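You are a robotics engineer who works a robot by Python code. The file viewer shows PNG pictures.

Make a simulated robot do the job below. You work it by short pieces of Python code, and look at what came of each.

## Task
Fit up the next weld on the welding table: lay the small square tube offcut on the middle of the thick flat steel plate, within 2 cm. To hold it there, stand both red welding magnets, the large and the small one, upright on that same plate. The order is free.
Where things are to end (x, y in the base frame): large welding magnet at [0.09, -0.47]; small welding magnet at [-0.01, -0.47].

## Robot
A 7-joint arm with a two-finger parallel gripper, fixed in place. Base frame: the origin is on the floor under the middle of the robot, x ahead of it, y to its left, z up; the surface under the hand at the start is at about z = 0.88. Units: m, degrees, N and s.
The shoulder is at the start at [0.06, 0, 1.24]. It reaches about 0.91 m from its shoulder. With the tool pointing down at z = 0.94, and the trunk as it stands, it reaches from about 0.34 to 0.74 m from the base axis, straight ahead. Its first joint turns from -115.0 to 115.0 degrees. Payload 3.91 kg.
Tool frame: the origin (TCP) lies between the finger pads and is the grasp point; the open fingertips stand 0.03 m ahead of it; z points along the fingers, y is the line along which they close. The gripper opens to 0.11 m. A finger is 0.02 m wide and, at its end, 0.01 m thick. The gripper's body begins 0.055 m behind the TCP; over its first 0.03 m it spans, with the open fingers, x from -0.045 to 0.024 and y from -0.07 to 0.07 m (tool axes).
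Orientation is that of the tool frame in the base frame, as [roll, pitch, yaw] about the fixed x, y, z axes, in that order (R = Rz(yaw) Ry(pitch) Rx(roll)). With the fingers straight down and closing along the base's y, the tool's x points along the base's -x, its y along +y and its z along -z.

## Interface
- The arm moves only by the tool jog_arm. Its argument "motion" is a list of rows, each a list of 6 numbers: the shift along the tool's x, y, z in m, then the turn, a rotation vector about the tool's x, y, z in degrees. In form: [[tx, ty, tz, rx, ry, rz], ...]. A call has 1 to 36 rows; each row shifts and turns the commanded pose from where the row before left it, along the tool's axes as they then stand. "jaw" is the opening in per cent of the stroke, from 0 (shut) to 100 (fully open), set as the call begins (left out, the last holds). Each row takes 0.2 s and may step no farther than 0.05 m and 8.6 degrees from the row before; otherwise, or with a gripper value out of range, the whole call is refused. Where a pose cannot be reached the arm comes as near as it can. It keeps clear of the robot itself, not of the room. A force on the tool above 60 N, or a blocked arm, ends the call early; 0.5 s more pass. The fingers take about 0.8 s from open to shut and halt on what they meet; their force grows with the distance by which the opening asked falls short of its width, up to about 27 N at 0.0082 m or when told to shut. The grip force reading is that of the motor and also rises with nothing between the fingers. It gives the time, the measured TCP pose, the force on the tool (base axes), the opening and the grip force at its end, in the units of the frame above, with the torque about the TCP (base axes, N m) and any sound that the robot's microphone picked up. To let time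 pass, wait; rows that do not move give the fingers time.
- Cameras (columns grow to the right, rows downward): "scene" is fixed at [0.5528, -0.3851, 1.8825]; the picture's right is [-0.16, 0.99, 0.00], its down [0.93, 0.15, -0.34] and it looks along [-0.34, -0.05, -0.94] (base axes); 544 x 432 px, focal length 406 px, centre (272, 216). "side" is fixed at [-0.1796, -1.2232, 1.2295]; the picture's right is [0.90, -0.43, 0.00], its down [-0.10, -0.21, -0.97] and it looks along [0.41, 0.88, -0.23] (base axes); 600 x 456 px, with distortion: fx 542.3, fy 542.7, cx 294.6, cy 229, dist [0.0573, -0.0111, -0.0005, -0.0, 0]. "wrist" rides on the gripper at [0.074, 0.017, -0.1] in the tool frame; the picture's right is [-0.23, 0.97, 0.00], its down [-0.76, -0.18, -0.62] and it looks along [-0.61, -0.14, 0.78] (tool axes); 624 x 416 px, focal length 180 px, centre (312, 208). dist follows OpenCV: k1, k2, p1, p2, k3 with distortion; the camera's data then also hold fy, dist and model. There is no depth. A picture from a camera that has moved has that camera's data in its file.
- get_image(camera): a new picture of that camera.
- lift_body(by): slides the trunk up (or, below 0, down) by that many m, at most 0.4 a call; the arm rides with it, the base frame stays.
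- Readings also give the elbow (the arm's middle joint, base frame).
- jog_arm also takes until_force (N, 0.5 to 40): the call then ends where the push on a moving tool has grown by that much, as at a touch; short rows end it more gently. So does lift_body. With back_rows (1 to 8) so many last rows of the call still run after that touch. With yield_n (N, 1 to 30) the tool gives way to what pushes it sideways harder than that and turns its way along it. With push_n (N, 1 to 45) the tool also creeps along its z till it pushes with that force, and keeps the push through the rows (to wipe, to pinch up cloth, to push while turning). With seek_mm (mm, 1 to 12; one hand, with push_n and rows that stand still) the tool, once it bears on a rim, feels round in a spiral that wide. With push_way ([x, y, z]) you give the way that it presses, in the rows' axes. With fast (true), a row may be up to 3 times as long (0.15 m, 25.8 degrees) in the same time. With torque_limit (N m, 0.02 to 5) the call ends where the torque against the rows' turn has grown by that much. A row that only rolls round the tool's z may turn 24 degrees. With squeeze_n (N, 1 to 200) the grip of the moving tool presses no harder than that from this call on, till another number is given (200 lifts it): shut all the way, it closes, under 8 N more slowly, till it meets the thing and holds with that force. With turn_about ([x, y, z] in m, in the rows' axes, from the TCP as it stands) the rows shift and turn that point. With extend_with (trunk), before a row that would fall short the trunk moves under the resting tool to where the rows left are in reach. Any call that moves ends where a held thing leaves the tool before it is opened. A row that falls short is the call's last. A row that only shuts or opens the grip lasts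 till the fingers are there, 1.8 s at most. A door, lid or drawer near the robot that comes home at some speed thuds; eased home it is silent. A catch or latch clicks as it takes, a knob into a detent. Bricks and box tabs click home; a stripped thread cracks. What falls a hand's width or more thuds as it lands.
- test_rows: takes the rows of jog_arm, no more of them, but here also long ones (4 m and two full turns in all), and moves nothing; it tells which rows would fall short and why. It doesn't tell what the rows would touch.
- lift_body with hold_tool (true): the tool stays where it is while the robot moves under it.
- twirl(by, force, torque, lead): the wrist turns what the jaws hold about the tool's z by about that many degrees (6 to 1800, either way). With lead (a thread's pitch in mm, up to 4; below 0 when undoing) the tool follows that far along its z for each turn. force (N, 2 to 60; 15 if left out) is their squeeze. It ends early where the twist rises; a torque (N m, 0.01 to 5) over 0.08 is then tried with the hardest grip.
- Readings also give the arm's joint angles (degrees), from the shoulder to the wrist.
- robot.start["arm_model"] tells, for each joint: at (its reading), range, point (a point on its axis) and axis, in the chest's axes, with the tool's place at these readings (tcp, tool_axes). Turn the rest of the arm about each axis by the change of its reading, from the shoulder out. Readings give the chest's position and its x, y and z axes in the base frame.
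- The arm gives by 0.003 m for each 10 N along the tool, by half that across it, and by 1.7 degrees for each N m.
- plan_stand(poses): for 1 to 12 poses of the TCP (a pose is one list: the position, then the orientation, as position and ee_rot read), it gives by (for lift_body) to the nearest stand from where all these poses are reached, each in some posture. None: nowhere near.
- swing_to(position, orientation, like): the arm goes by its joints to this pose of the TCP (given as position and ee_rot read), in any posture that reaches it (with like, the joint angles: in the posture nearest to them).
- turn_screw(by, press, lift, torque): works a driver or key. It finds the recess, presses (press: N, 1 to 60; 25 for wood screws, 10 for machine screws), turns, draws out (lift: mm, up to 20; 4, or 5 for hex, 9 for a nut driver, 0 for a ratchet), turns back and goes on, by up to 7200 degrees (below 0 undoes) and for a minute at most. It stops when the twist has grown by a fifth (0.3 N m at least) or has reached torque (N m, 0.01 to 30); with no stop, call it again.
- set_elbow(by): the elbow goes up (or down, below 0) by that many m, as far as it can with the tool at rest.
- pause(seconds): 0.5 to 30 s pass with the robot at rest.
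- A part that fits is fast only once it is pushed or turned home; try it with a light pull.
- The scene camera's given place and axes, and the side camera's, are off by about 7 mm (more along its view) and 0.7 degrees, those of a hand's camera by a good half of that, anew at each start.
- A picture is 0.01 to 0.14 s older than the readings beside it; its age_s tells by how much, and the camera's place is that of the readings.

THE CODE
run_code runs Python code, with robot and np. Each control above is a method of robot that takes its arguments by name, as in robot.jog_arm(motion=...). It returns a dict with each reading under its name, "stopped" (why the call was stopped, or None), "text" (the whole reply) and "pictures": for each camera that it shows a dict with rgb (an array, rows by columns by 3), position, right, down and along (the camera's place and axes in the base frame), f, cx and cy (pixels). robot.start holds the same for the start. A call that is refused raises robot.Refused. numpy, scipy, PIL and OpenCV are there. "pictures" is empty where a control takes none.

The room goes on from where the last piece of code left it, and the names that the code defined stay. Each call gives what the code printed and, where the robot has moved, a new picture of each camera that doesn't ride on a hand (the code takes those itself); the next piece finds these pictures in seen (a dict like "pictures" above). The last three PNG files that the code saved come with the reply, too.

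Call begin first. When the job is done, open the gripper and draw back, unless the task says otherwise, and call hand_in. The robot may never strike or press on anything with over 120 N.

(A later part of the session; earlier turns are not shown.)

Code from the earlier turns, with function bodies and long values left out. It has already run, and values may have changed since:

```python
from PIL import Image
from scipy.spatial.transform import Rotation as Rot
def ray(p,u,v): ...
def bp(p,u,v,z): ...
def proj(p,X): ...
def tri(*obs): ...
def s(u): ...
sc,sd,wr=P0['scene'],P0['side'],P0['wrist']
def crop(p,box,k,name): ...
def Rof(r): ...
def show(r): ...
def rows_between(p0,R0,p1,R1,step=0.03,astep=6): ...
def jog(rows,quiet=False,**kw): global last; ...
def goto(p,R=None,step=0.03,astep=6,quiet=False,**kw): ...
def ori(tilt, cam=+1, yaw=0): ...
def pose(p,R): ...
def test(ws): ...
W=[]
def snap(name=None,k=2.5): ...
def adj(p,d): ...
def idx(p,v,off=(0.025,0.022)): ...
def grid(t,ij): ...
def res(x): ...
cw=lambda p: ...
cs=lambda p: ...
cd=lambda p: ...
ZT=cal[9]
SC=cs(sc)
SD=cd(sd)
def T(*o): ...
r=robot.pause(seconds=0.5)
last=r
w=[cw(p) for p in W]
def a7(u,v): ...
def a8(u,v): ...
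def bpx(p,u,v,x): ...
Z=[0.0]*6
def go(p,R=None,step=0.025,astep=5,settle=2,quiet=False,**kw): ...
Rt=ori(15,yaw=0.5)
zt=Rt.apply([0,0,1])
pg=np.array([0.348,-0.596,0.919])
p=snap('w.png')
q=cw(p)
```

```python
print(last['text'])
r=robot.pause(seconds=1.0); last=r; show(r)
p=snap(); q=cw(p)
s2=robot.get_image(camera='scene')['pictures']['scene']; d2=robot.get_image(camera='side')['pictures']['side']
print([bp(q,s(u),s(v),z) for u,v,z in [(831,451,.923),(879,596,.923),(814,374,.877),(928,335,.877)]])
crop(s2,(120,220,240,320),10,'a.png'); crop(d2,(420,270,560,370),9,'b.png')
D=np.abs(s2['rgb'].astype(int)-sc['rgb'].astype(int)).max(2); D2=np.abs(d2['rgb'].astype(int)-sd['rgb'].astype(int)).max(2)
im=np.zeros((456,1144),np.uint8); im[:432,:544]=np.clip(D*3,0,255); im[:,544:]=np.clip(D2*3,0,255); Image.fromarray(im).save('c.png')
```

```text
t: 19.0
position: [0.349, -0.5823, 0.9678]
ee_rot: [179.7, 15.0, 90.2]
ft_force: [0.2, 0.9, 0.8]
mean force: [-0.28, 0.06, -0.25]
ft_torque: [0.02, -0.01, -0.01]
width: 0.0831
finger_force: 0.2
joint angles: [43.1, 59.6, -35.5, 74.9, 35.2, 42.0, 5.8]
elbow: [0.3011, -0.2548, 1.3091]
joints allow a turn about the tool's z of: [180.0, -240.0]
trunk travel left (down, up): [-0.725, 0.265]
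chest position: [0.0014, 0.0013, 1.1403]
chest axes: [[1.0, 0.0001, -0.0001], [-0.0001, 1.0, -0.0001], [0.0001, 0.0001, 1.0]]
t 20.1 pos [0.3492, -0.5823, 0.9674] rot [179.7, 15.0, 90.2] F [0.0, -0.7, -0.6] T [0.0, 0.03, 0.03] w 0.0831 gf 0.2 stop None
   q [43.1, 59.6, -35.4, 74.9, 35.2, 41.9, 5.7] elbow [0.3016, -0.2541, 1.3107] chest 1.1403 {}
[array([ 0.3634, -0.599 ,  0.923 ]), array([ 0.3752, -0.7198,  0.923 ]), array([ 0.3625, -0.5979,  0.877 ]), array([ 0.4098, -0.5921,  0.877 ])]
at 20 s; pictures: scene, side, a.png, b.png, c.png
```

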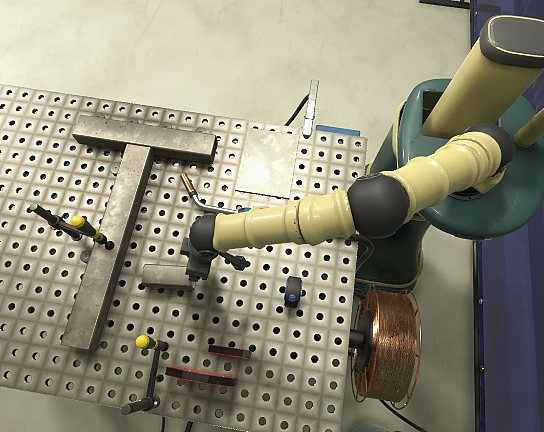

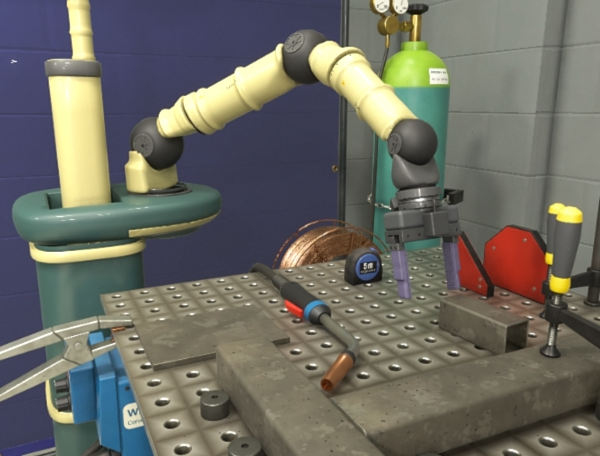

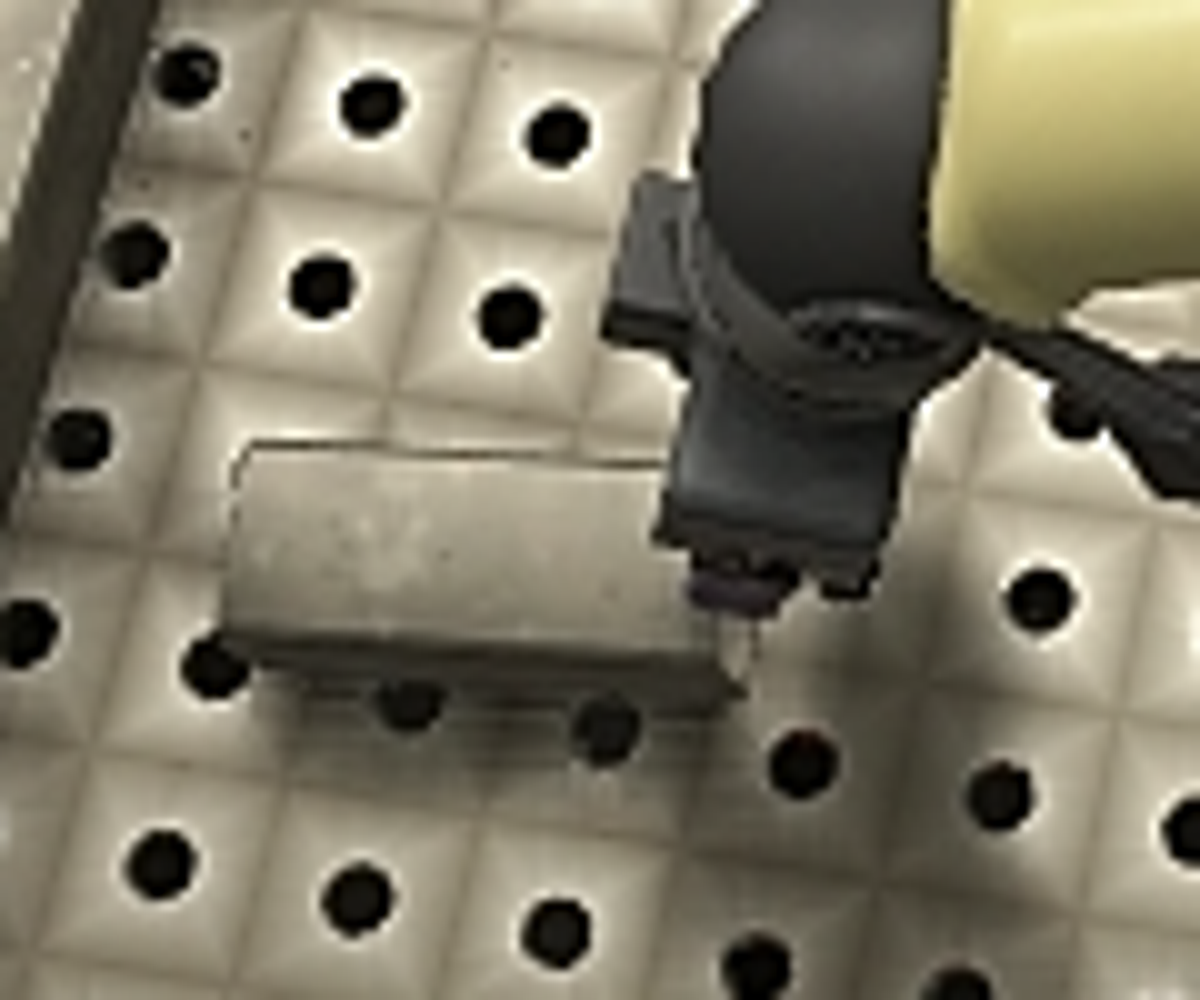

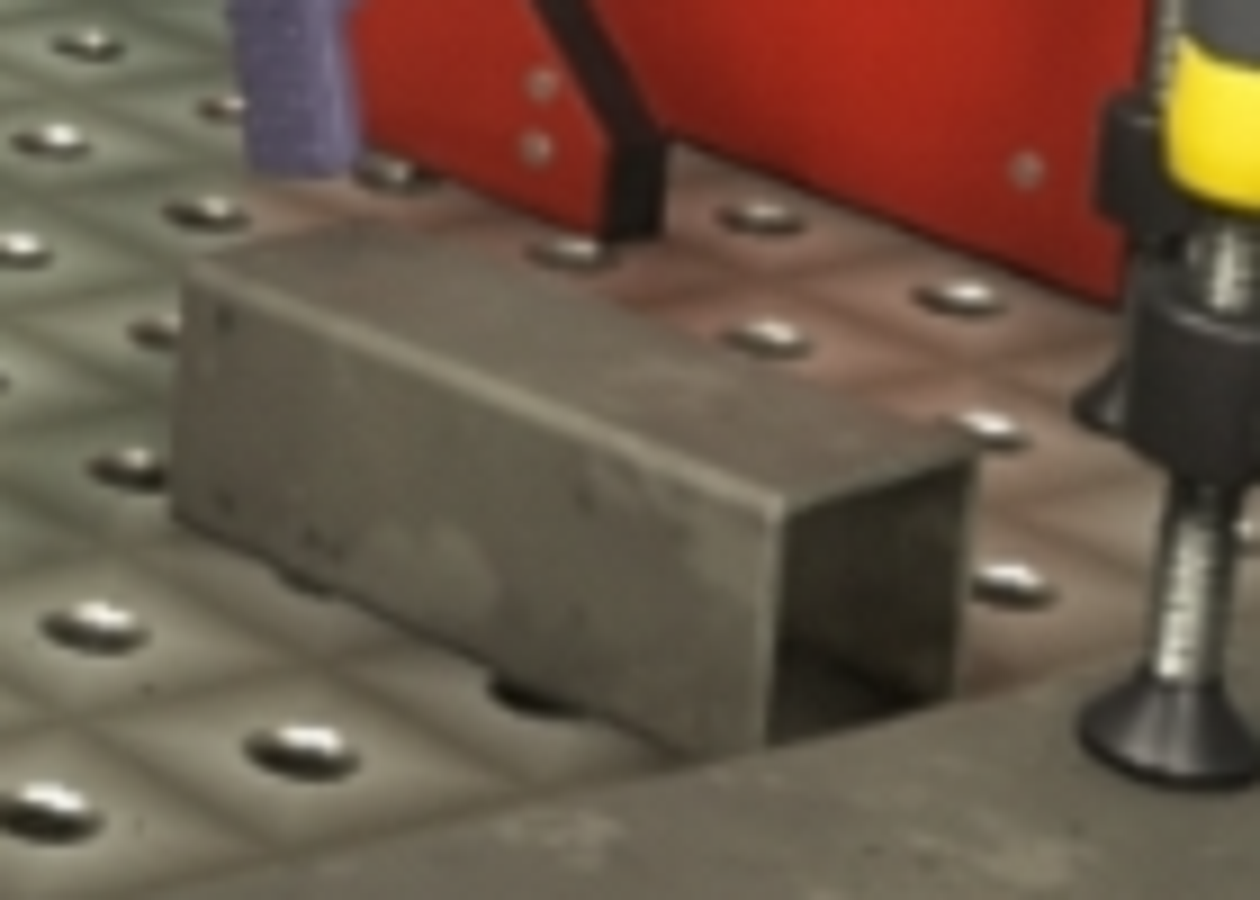

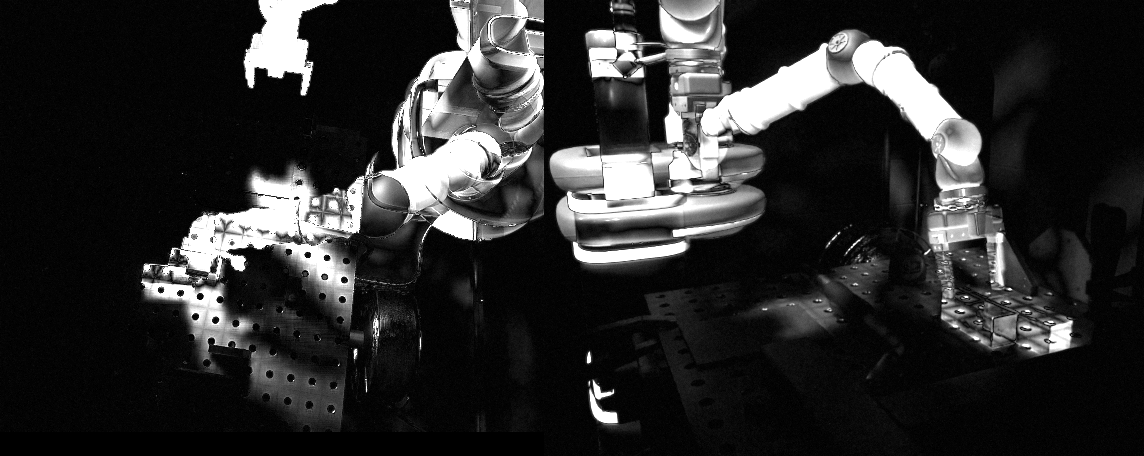

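```python
def A(x0,y0,k,u,v): return (x0+(u+.5)/k)*2.5-.5,(y0+(v+.5)/k)*2.5-.5
print(T((q,831,451),(SD,*A(420,270,9,188,265))))
print(T((q,879,596),(SD,*A(420,270,9,778,508)),(SC,*A(120,220,10,243,447))))
print(T((SD,*A(420,270,9,978,448)),(SC,*A(120,220,10,220,637))))
print([bp(SC,*s(np.array(A(120,220,10,u,v))),0.923) for u,v in [(243,447),(660,470),(220,637),(718,655)]])
ct=np.array([0.392,-0.657,0.90]); yw=5.5
for tilt in (25,30,35):
    Rt=ori(tilt,yaw=yw); zt=Rt.apply([0,0,1]); pg=ct+[0,0,0.004]-0.014*zt
    print(tilt,pg); test([(last['position']+np.array([0,0,0.03]),Rof(last)),(pg-0.07*zt,Rt),(pg,Rt),(pg+[0,0,0.08],Rt)])
```

```text
(array([ 0.3633, -0.5969,  0.925 ]), array([0.1, 0.1]))
(array([ 0.3764, -0.7161,  0.9246]), array([1.3, 0.4, 1.6]))
(array([ 0.4239, -0.7095,  0.9236]), array([0.2, 0.2]))
[array([ 0.3777, -0.7168,  0.923 ]), array([ 0.3664, -0.6153,  0.923 ]), array([ 0.4237, -0.7096,  0.923 ]), array([ 0.4082, -0.5909,  0.923 ])]
25 [ 0.3914 -0.6511  0.9167]
4 every row is in reach
30 [ 0.3913 -0.65    0.9161]
4 every row is in reach
35 [ 0.3912 -0.649   0.9155]
4 every row is in reach
at 20 s; pictures: scene, side
```

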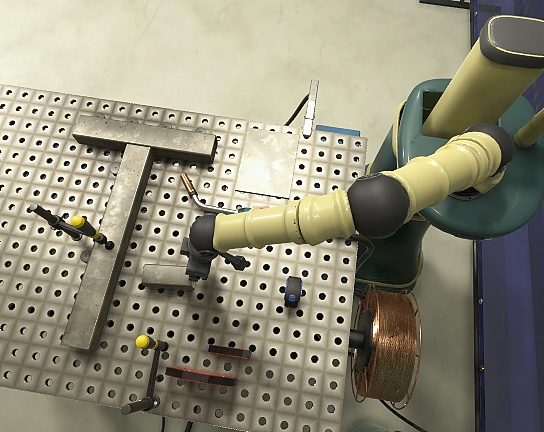

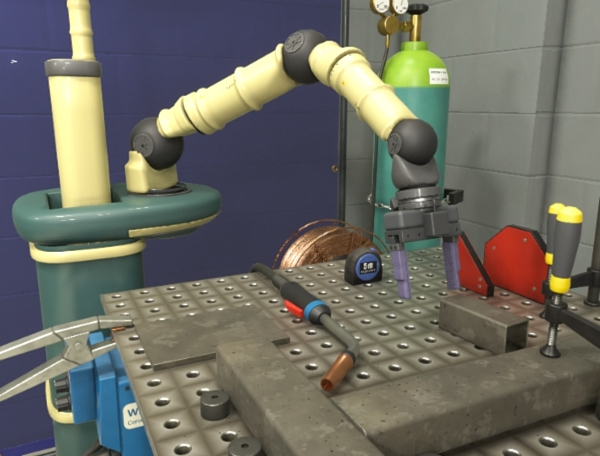

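```python
ct=np.array([0.3928,-0.654,0.90]); yw=6.5
Rt=ori(25,yaw=yw); zt=Rt.apply([0,0,1]); pg=ct+[0,0,0.005]-0.014*zt
go(np.array(last['position'])+[0,0,0.02],quiet=True,settle=0)
go(pg-0.06*zt,Rt)
from PIL import ImageDraw
def overlay(q,segs,name,k=2.5,box=None):
    im=Image.fromarray(q['rgb']); im=im.resize((int(im.width*k),int(im.height*k)),Image.LANCZOS); d=ImageDraw.Draw(im)
    for poly in segs:
        pts=[tuple((proj(q,X)+.5)*k-.5) for X in poly]; d.line(pts+pts[:1],fill=(0,255,0),width=1)
    if box: im=im.crop([int(b*k) for b in box])
    im.save(name)
def rect(c,lx,ly,yaw,z):
    R=Rot.from_euler('z',yaw,degrees=True); return [np.array([c[0],c[1],z])+R.apply([a*lx/2,b*ly/2,0]) for a,b in[(-1,-1),(1,-1),(1,1),(-1,1)]]
overlay(cw(snap()),[rect(ct,.046,.12,yw,.924)],'w.png')
```

```text
t 21.9 pos [0.3906, -0.6212, 0.9733] rot [-179.9, 25.1, 96.8] F [0.2, -0.2, 0.6] T [-0.01, -0.01, 0.02] w 0.0831 gf 0.2 stop None
   q [42.4, 63.0, -35.2, 67.9, 34.2, 34.7, 4.4] elbow [0.3124, -0.2596, 1.2887] chest 1.1403 {}
at 22 s; pictures: scene, side, w.png
```

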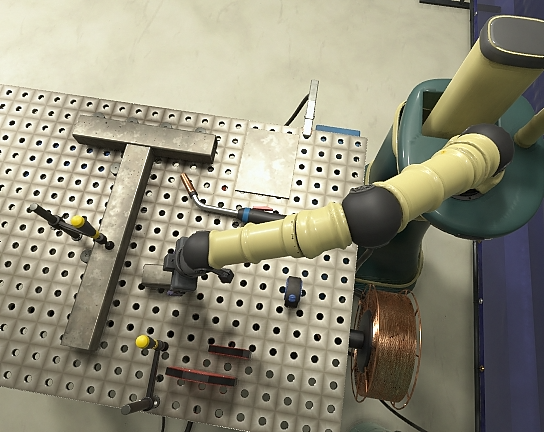

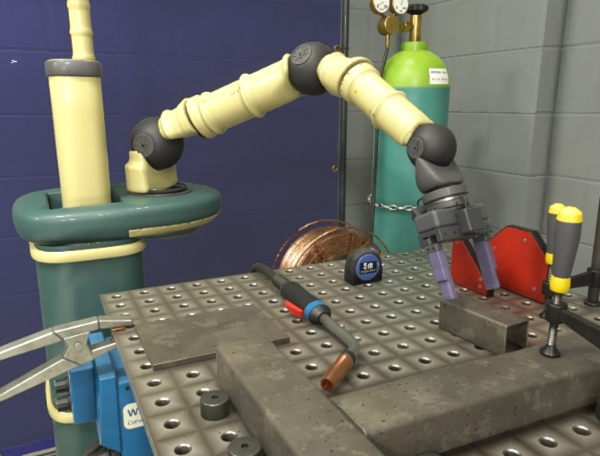

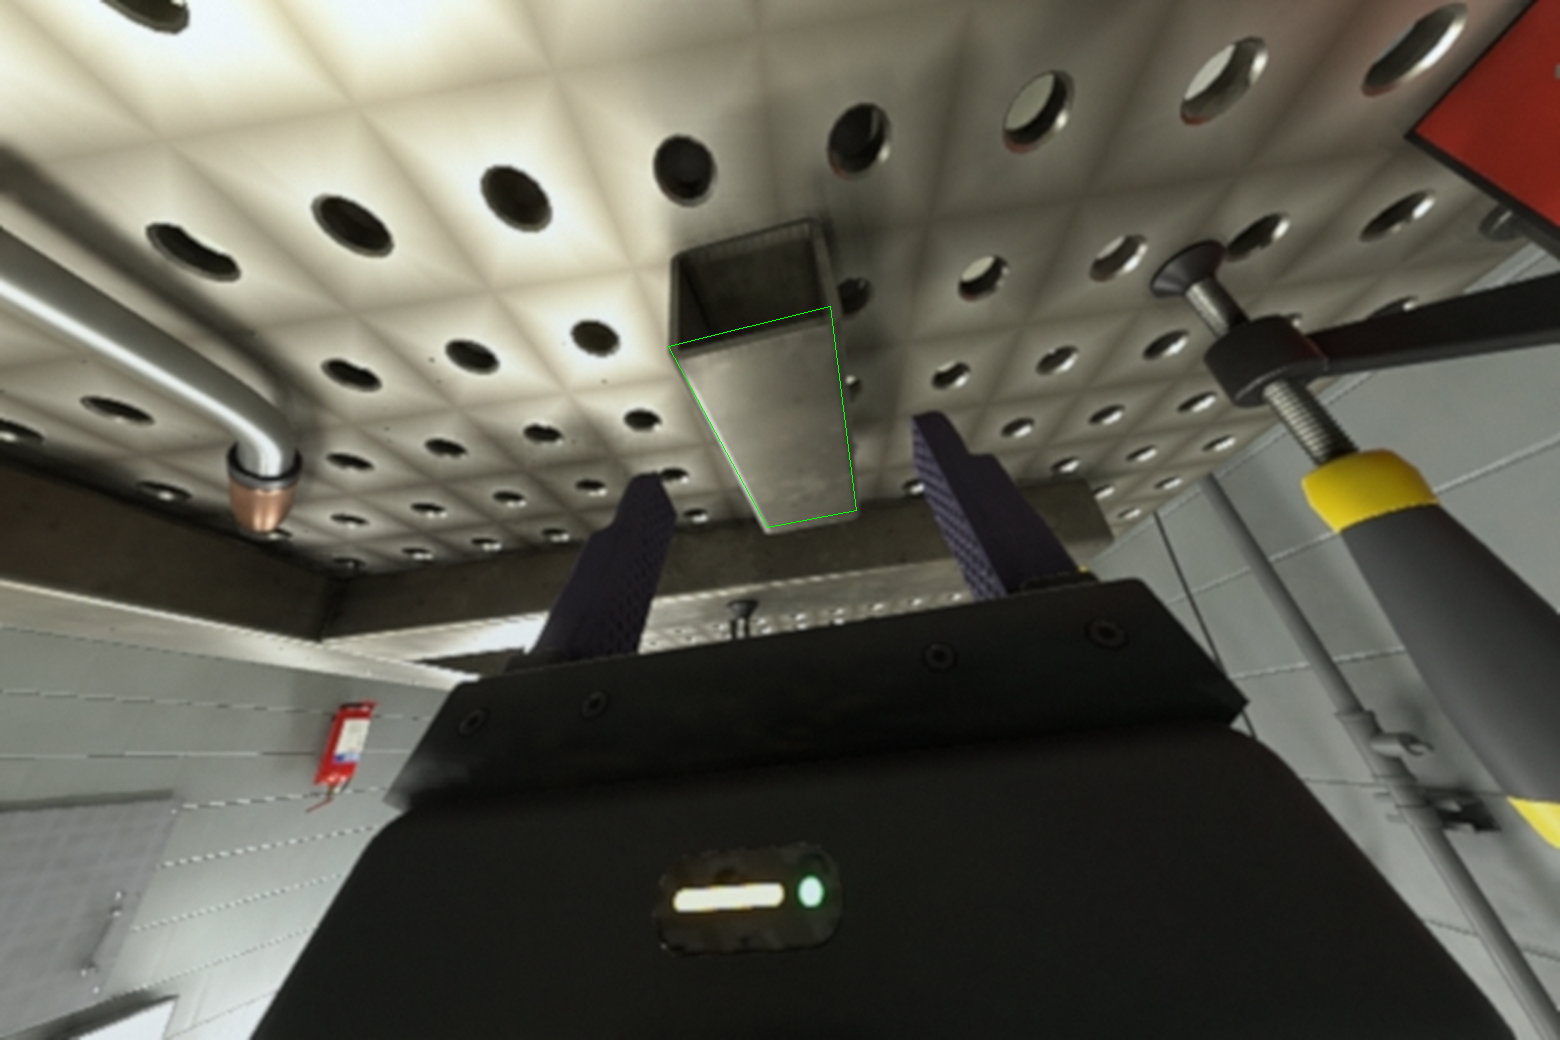

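```python
pg=pg+[0.001,-0.001,0.001]
go(pg,Rt,step=0.01,until_force=8)
overlay(cw(snap()),[rect(ct,.048,.12,yw,.925)],'w.png')
```

```text
t 24.9 pos [0.3901, -0.6504, 0.9157] rot [-179.9, 25.2, 96.6] F [-0.2, 0.4, -1.1] T [-0.04, 0.0, -0.03] w 0.0831 gf 0.1 stop None
   q [46.4, 71.8, -33.9, 57.8, 34.7, 34.9, 6.1] elbow [0.3082, -0.2878, 1.2285] chest 1.1403 {}
at 25 s; pictures: scene, side, w.png
```

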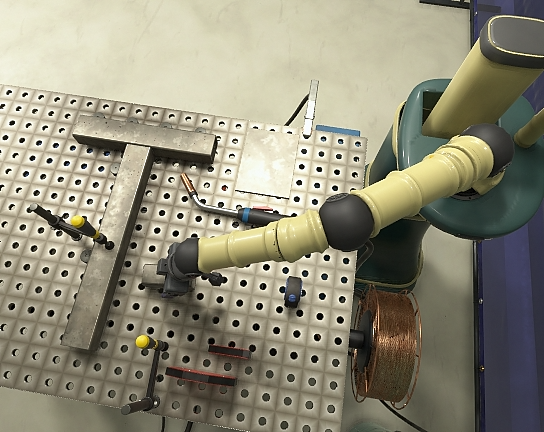

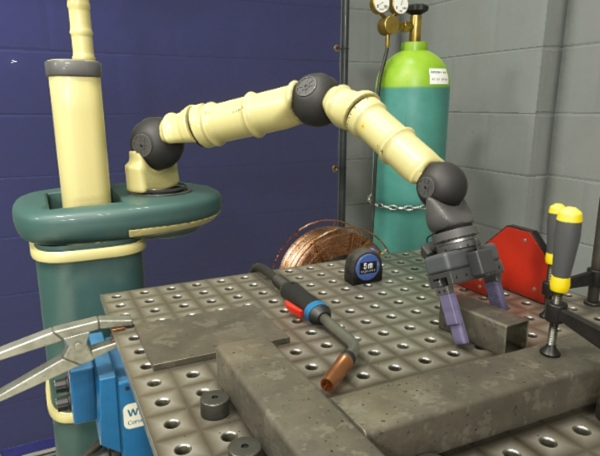

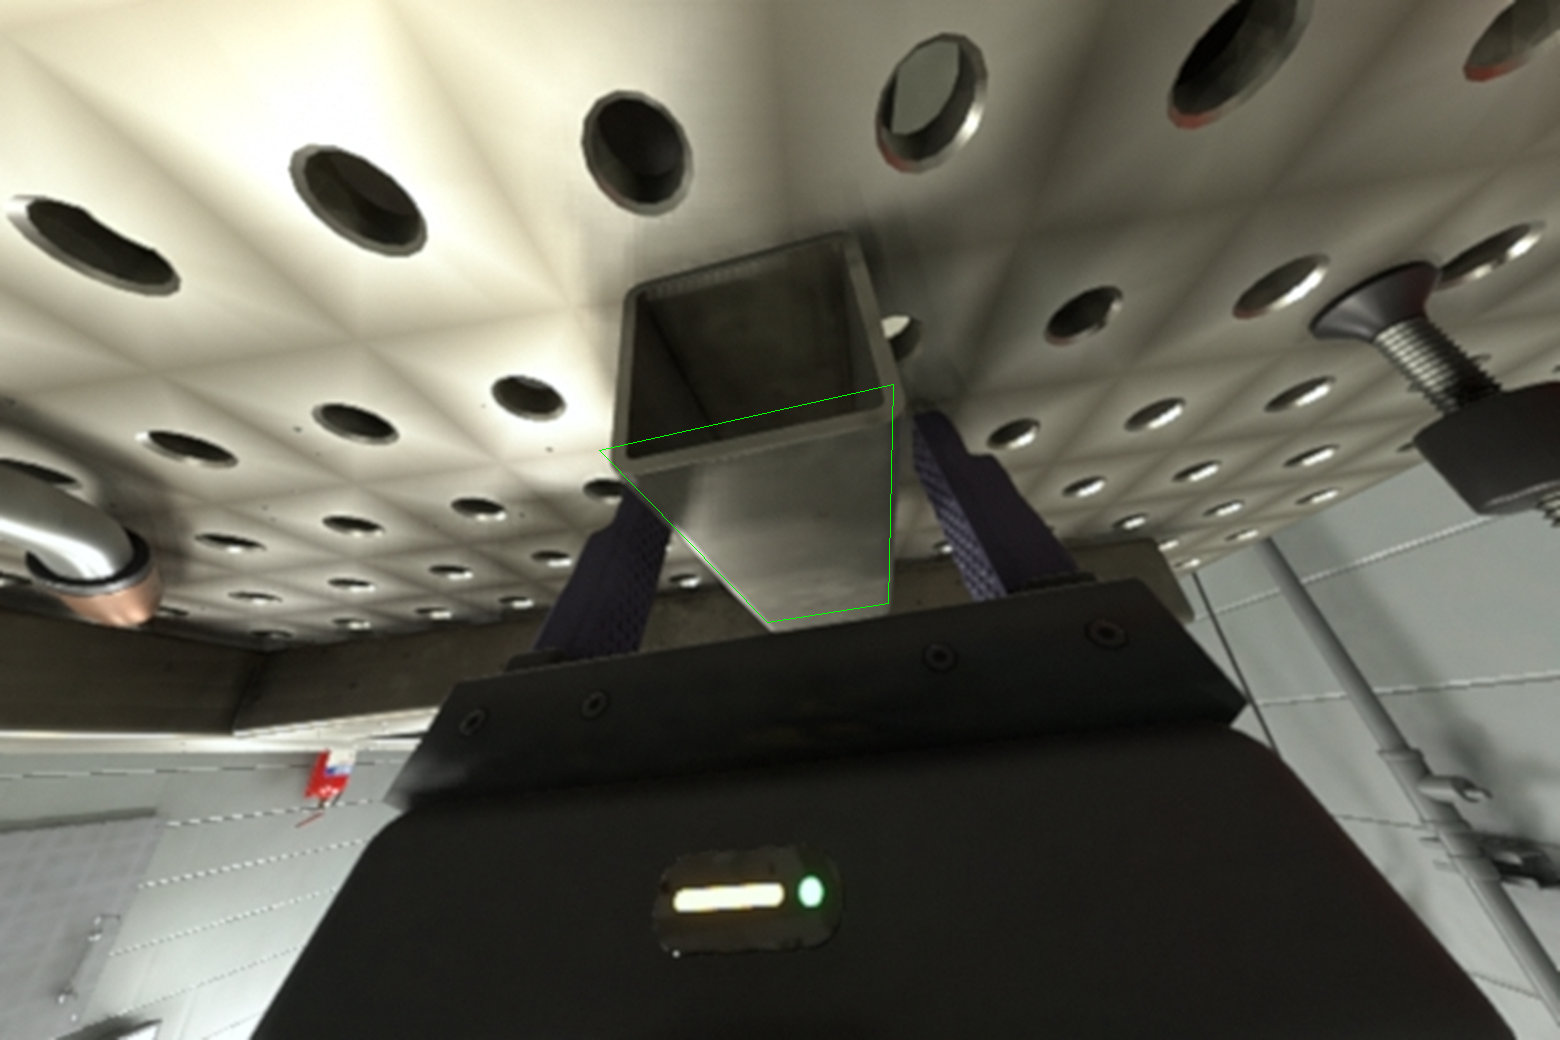

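```python
jog([[0,0.002,0,0,0,0],Z],quiet=True)
jog([Z]*6,jaw=0)
pgrip=np.array(last['position']); Rgrip=Rof(last); G0=snap()
go(pgrip+[0,0,0.03],step=0.01,settle=4); print(last['text'])
snap('w.png')
```

```text
t 27.3 pos [0.3927, -0.6498, 0.9155] rot [-179.9, 25.3, 96.5] F [-0.2, 0.8, 1.9] T [0.1, -0.02, -0.01] w 0.0499 gf 26.9 stop None
   q [46.2, 71.9, -34.1, 57.5, 34.6, 35.2, 6.6] elbow [0.3069, -0.289, 1.2302] chest 1.1403 {}
t 29.8 pos [0.3938, -0.6505, 0.9444] rot [-179.9, 25.2, 96.6] F [-0.9, -0.6, -4.8] T [0.05, -0.01, -0.03] w 0.0499 gf 26.8 stop None
   q [45.3, 69.5, -36.4, 57.8, 35.7, 38.1, 5.8] elbow [0.3079, -0.2807, 1.2485] chest 1.1381 {}
t: 29.8
position: [0.3938, -0.6505, 0.9444]
ee_rot: [-179.9, 25.2, 96.6]
ft_force: [-0.9, -0.6, -4.8]
mean force: [-0.1, 0.2, -5.1]
ft_torque: [0.05, -0.01, -0.03]
width: 0.0499
finger_force: 26.8
joint angles: [45.3, 69.5, -36.4, 57.8, 35.7, 38.1, 5.8]
elbow: [0.3079, -0.2807, 1.2485]
joints allow a turn about the tool's z of: [180.0, -220.0]
trunk travel left (down, up): [-0.725, 0.265]
chest position: [0.0002, -0.0014, 1.1381]
chest axes: [[1.0, 0.0001, -0.0004], [-0.0001, 1.0, 0.0005], [0.0004, -0.0005, 1.0]]
at 30 s; pictures: scene, side, w.png
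```

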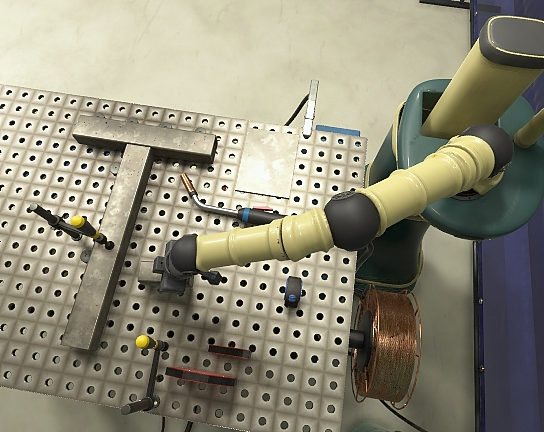

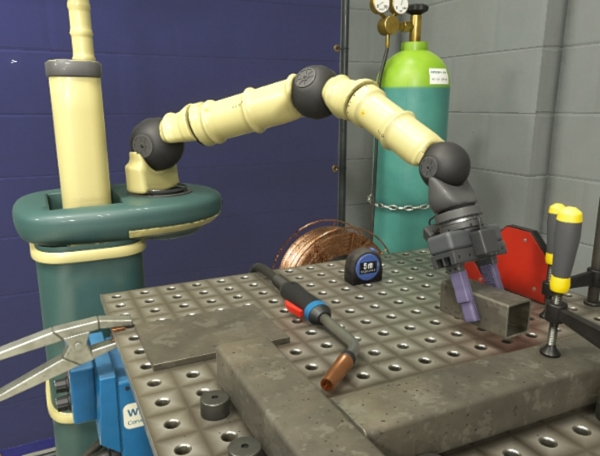

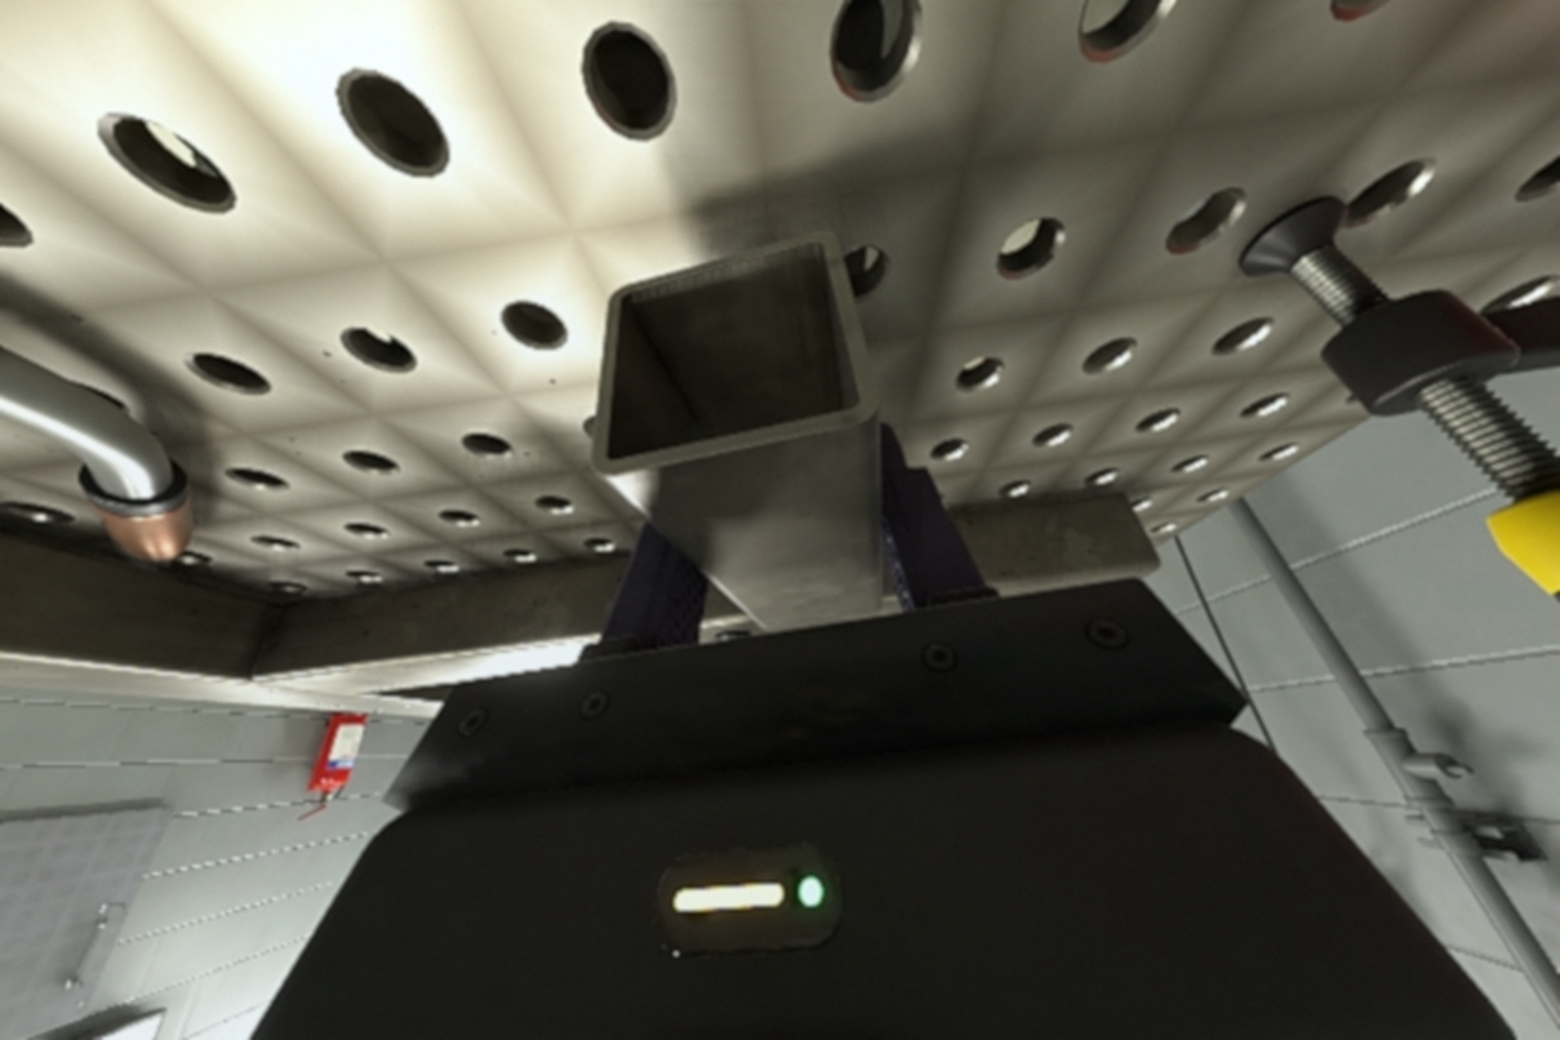

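```python
Rp=ori(25.3,yaw=0)
test([([0.385,-0.63,1.03],Rof(last)),([0.036,-0.466,1.03],Rp),([0.036,-0.466,0.924],Rp)])
go([0.385,-0.63,1.03],step=0.015,settle=0,quiet=True)
go([0.036,-0.466,1.02],Rp,step=0.02,settle=3)
pl=[rect((0.029,-0.470),.2,.15,0,.887)]
overlay(cw(snap()),pl,'w.png')
overlay(cs(robot.get_image(camera='scene')['pictures']['scene']),pl,'a.png',k=6,box=(190,80,370,240))
overlay(cd(robot.get_image(camera='side')['pictures']['side']),pl,'b.png',k=5,box=(80,180,340,400))
```

```text
6 every row is in reach
t 36.1 pos [0.0377, -0.465, 1.0217] rot [-179.9, 25.1, 89.8] F [0.3, -0.2, -5.7] T [0.04, -0.01, 0.01] w 0.0499 gf 26.7 stop None
   q [93.7, 26.5, 0.5, 127.2, 37.2, 1.5, -40.1] elbow [0.0468, -0.2076, 1.4688] chest 1.1406 {}
at 36 s; pictures: scene, side, w.png, a.png, b.png
```

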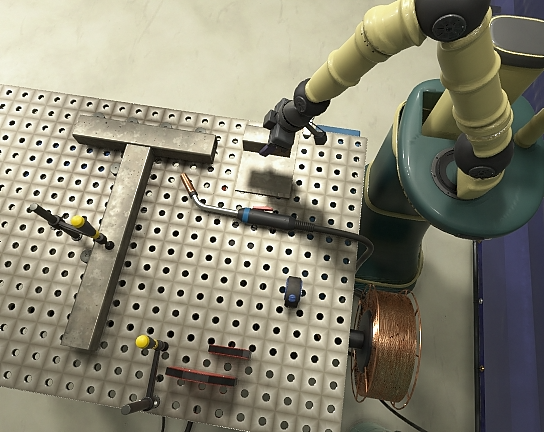

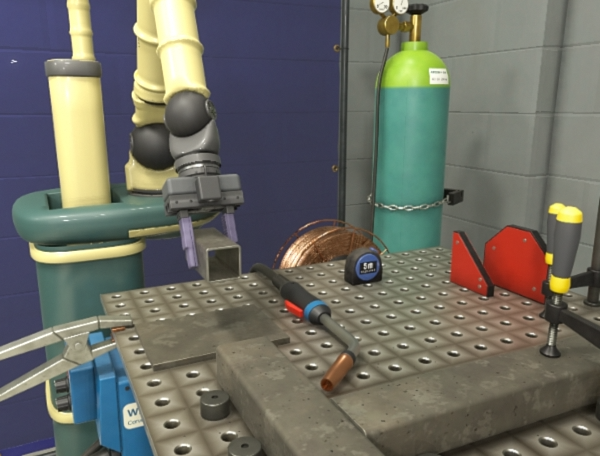

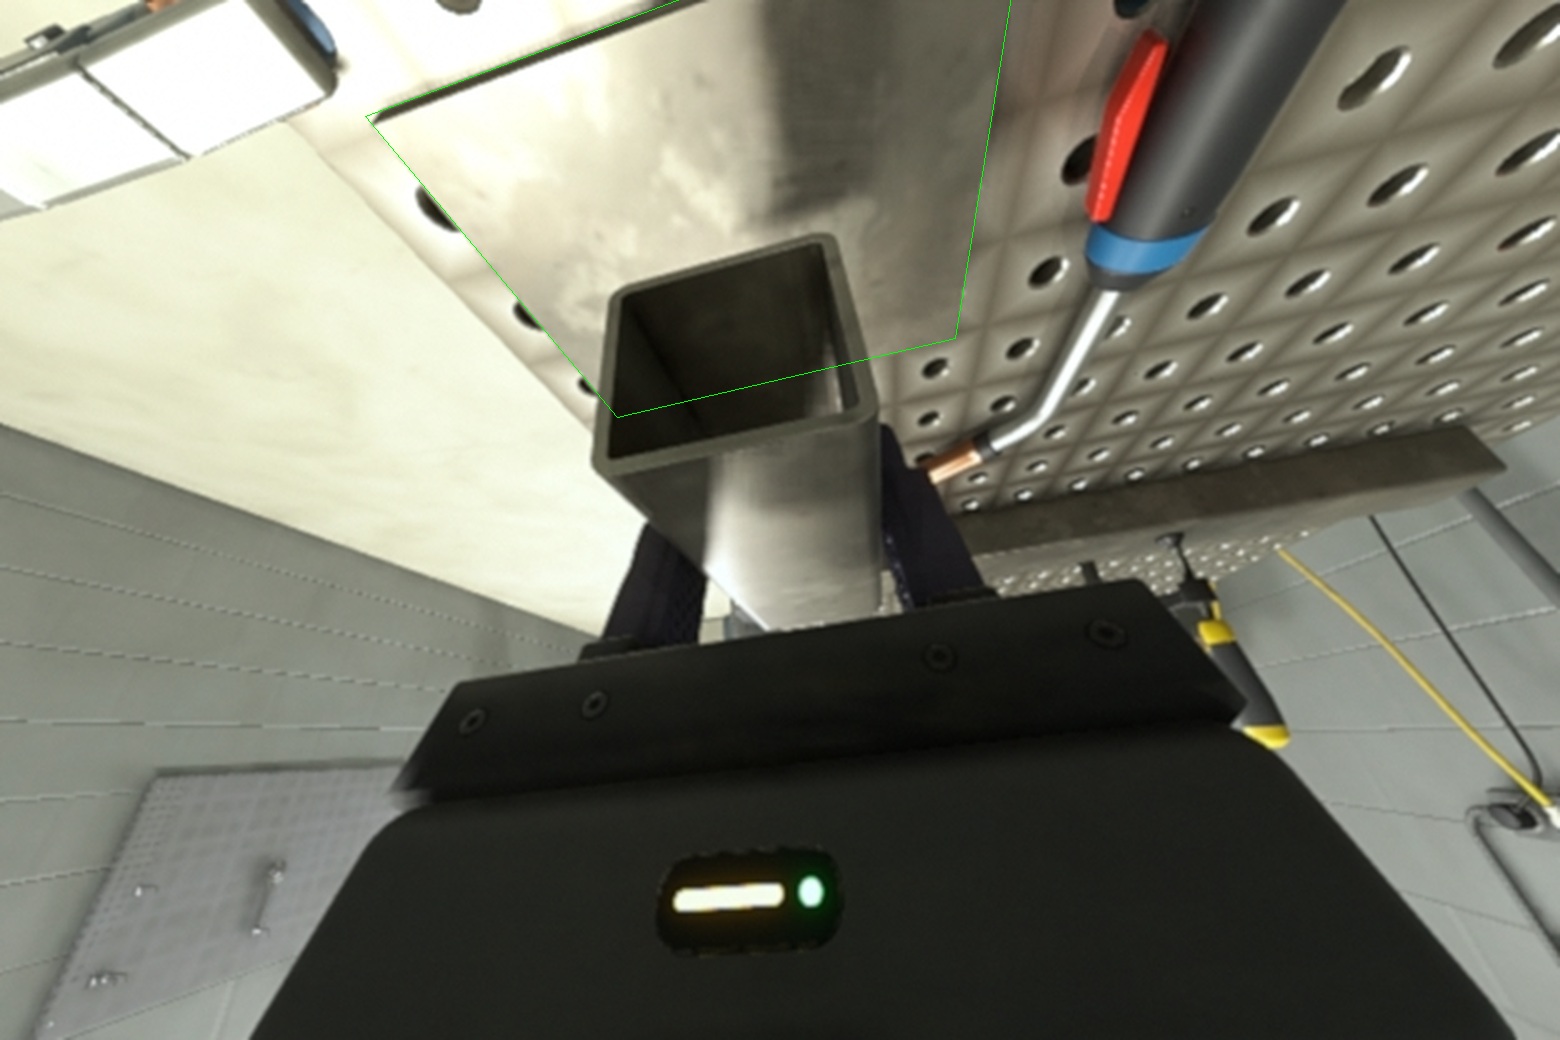

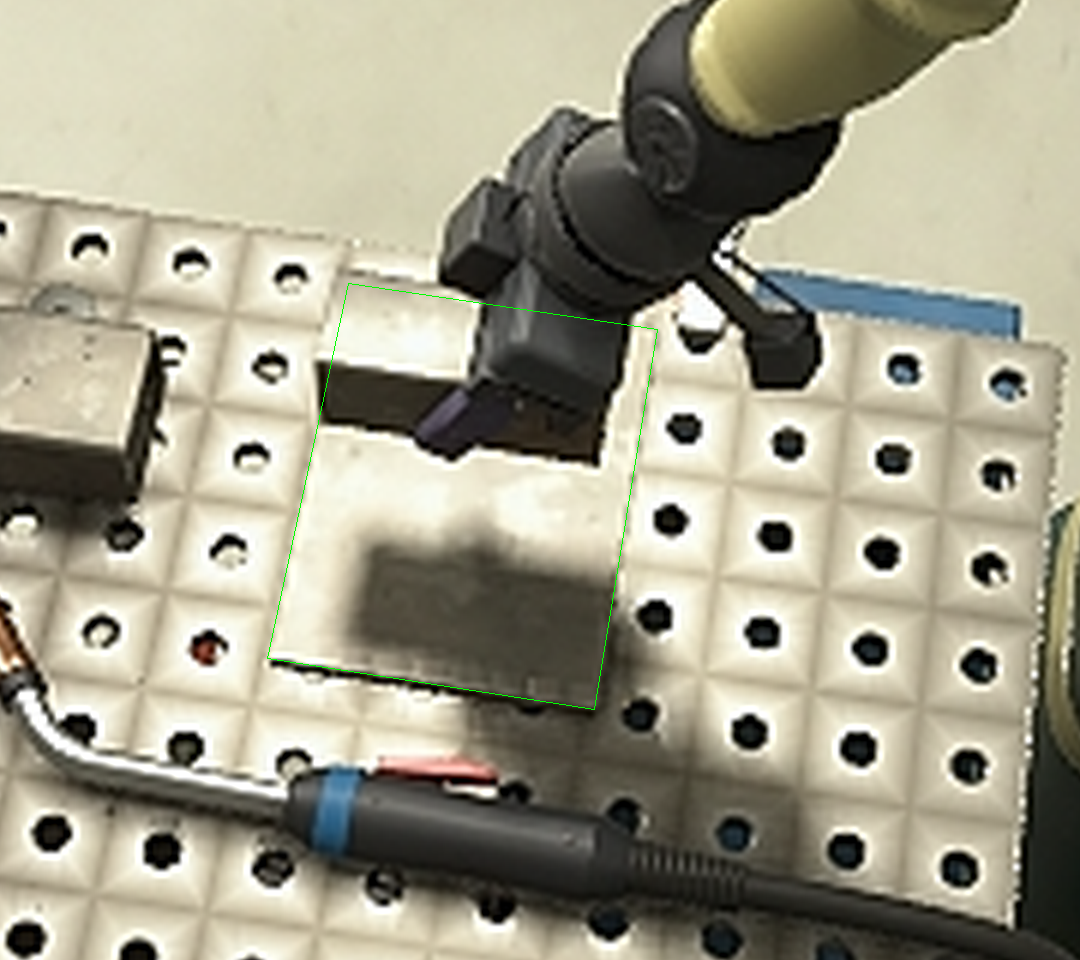

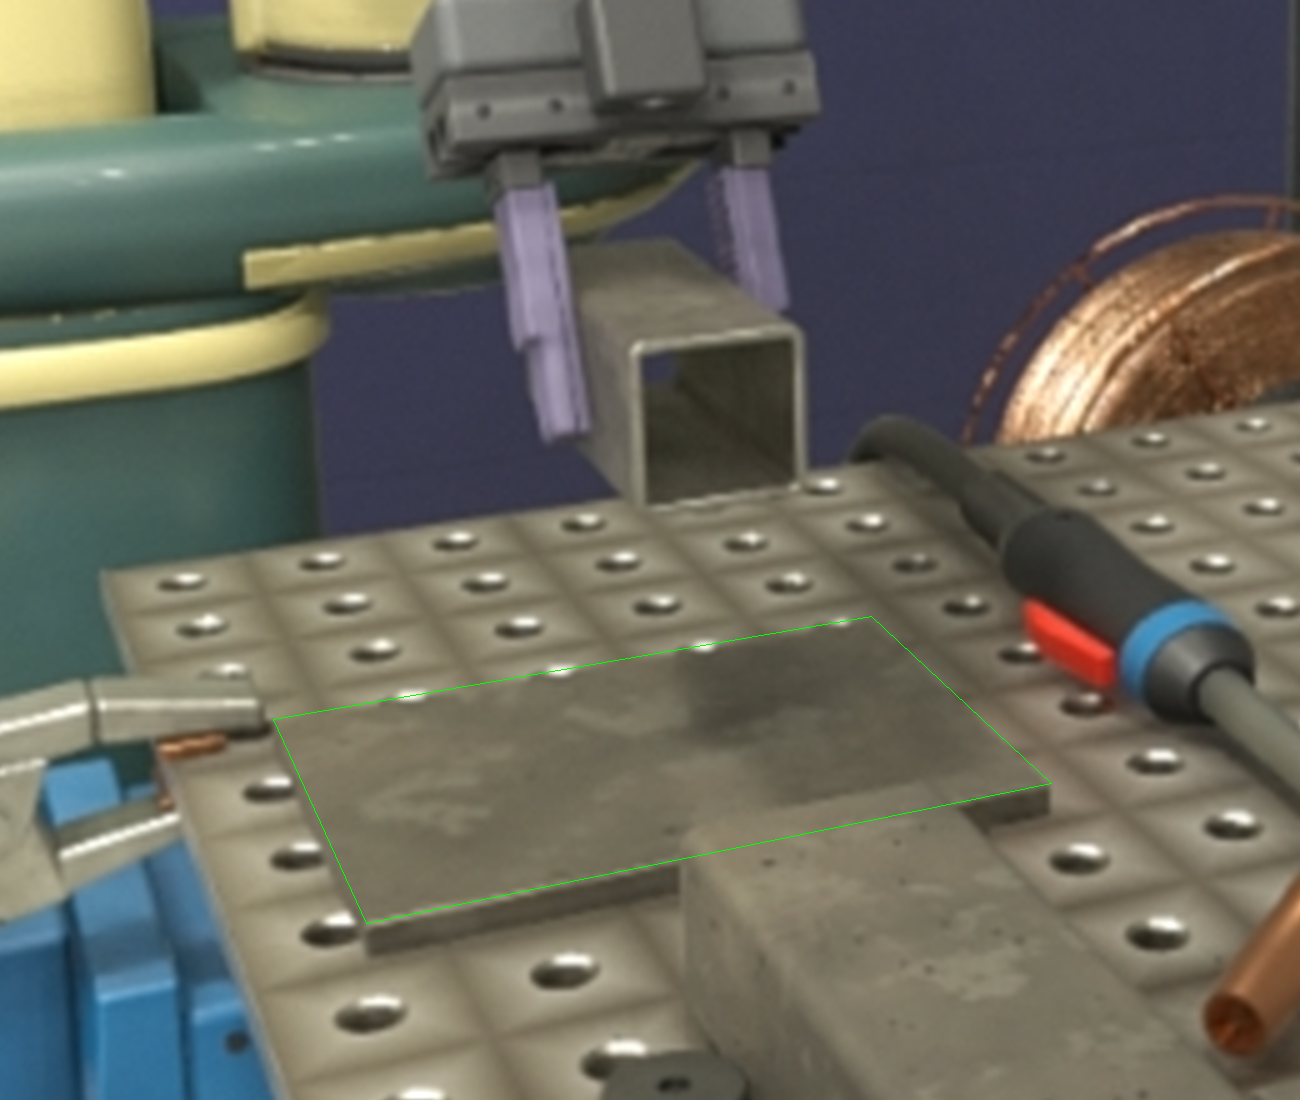

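```python
go([0.034,-0.466,0.945],Rp,step=0.012,settle=3)
go([0.034,-0.466,0.935],Rp,step=0.005,settle=3)
r=go([0.034,-0.466,0.918],Rp,step=0.002,settle=0,until_force=4); print(r['text'])
r=robot.pause(seconds=0.6); last=r; show(r)
snap('w.png')
```

```text
t 38.3 pos [0.0342, -0.4665, 0.9432] rot [179.8, 25.2, 89.9] F [-0.2, 0.0, -5.1] T [0.01, -0.02, 0.0] w 0.0499 gf 26.6 stop None
   q [107.0, 39.4, 15.9, 128.1, 30.9, -13.6, -38.5] elbow [-0.0124, -0.2633, 1.4191] chest 1.1409 {}
t 39.3 pos [0.0326, -0.4659, 0.9357] rot [179.8, 25.2, 89.9] F [0.6, -0.5, -4.8] T [-0.01, -0.01, 0.02] w 0.0499 gf 27.0 stop None
   q [107.6, 40.6, 16.6, 128.2, 30.1, -15.0, -38.2] elbow [-0.0133, -0.2701, 1.4137] chest 1.1409 {}
t 41.1 pos [0.0352, -0.466, 0.9275] rot [-179.7, 25.3, 90.2] F [-0.7, 1.1, -5.1] T [0.0, -0.02, 0.01] w 0.0499 gf 26.7 stop stopped in row 7: the force on the tool changed by as much as was asked; the commanded pose now lies on the row's line, as far along as the tool got
   q [105.2, 41.7, 14.2, 128.1, 25.7, -15.8, -33.0] elbow [-0.0052, -0.2774, 1.4054] chest 1.1406 {}
t: 41.1
position: [0.0352, -0.466, 0.9275]
ee_rot: [-179.7, 25.3, 90.2]
ft_force: [-0.7, 1.1, -5.1]
ft_torque: [0.0, -0.02, 0.01]
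width: 0.0499
finger_force: 26.7
joint angles: [105.2, 41.7, 14.2, 128.1, 25.7, -15.8, -33.0]
elbow: [-0.0052, -0.2774, 1.4054]
joints allow a turn about the tool's z of: [220.0, -280.0]
trunk travel left (down, up): [-0.726, 0.264]
chest position: [-0.0002, -0.0011, 1.1406]
chest axes: [[1.0, 0.0, -0.0001], [0.0, 1.0, 0.0004], [0.0001, -0.0004, 1.0]]
stopped in row 7: the force on the tool changed by as much as was asked; the commanded pose now lies on the row's line, as far along as the tool got
t 41.8 pos [0.0352, -0.4661, 0.9276] rot [-179.7, 25.3, 90.2] F [0.1, -0.2, -4.9] T [0.06, 0.0, 0.03] w 0.0499 gf 27.0 stop None
   q [105.2, 41.7, 14.2, 128.1, 25.7, -15.8, -33.0] elbow [-0.0052, -0.2774, 1.4054] chest 1.1407 {}
at 42 s; pictures: scene, side, w.png
```

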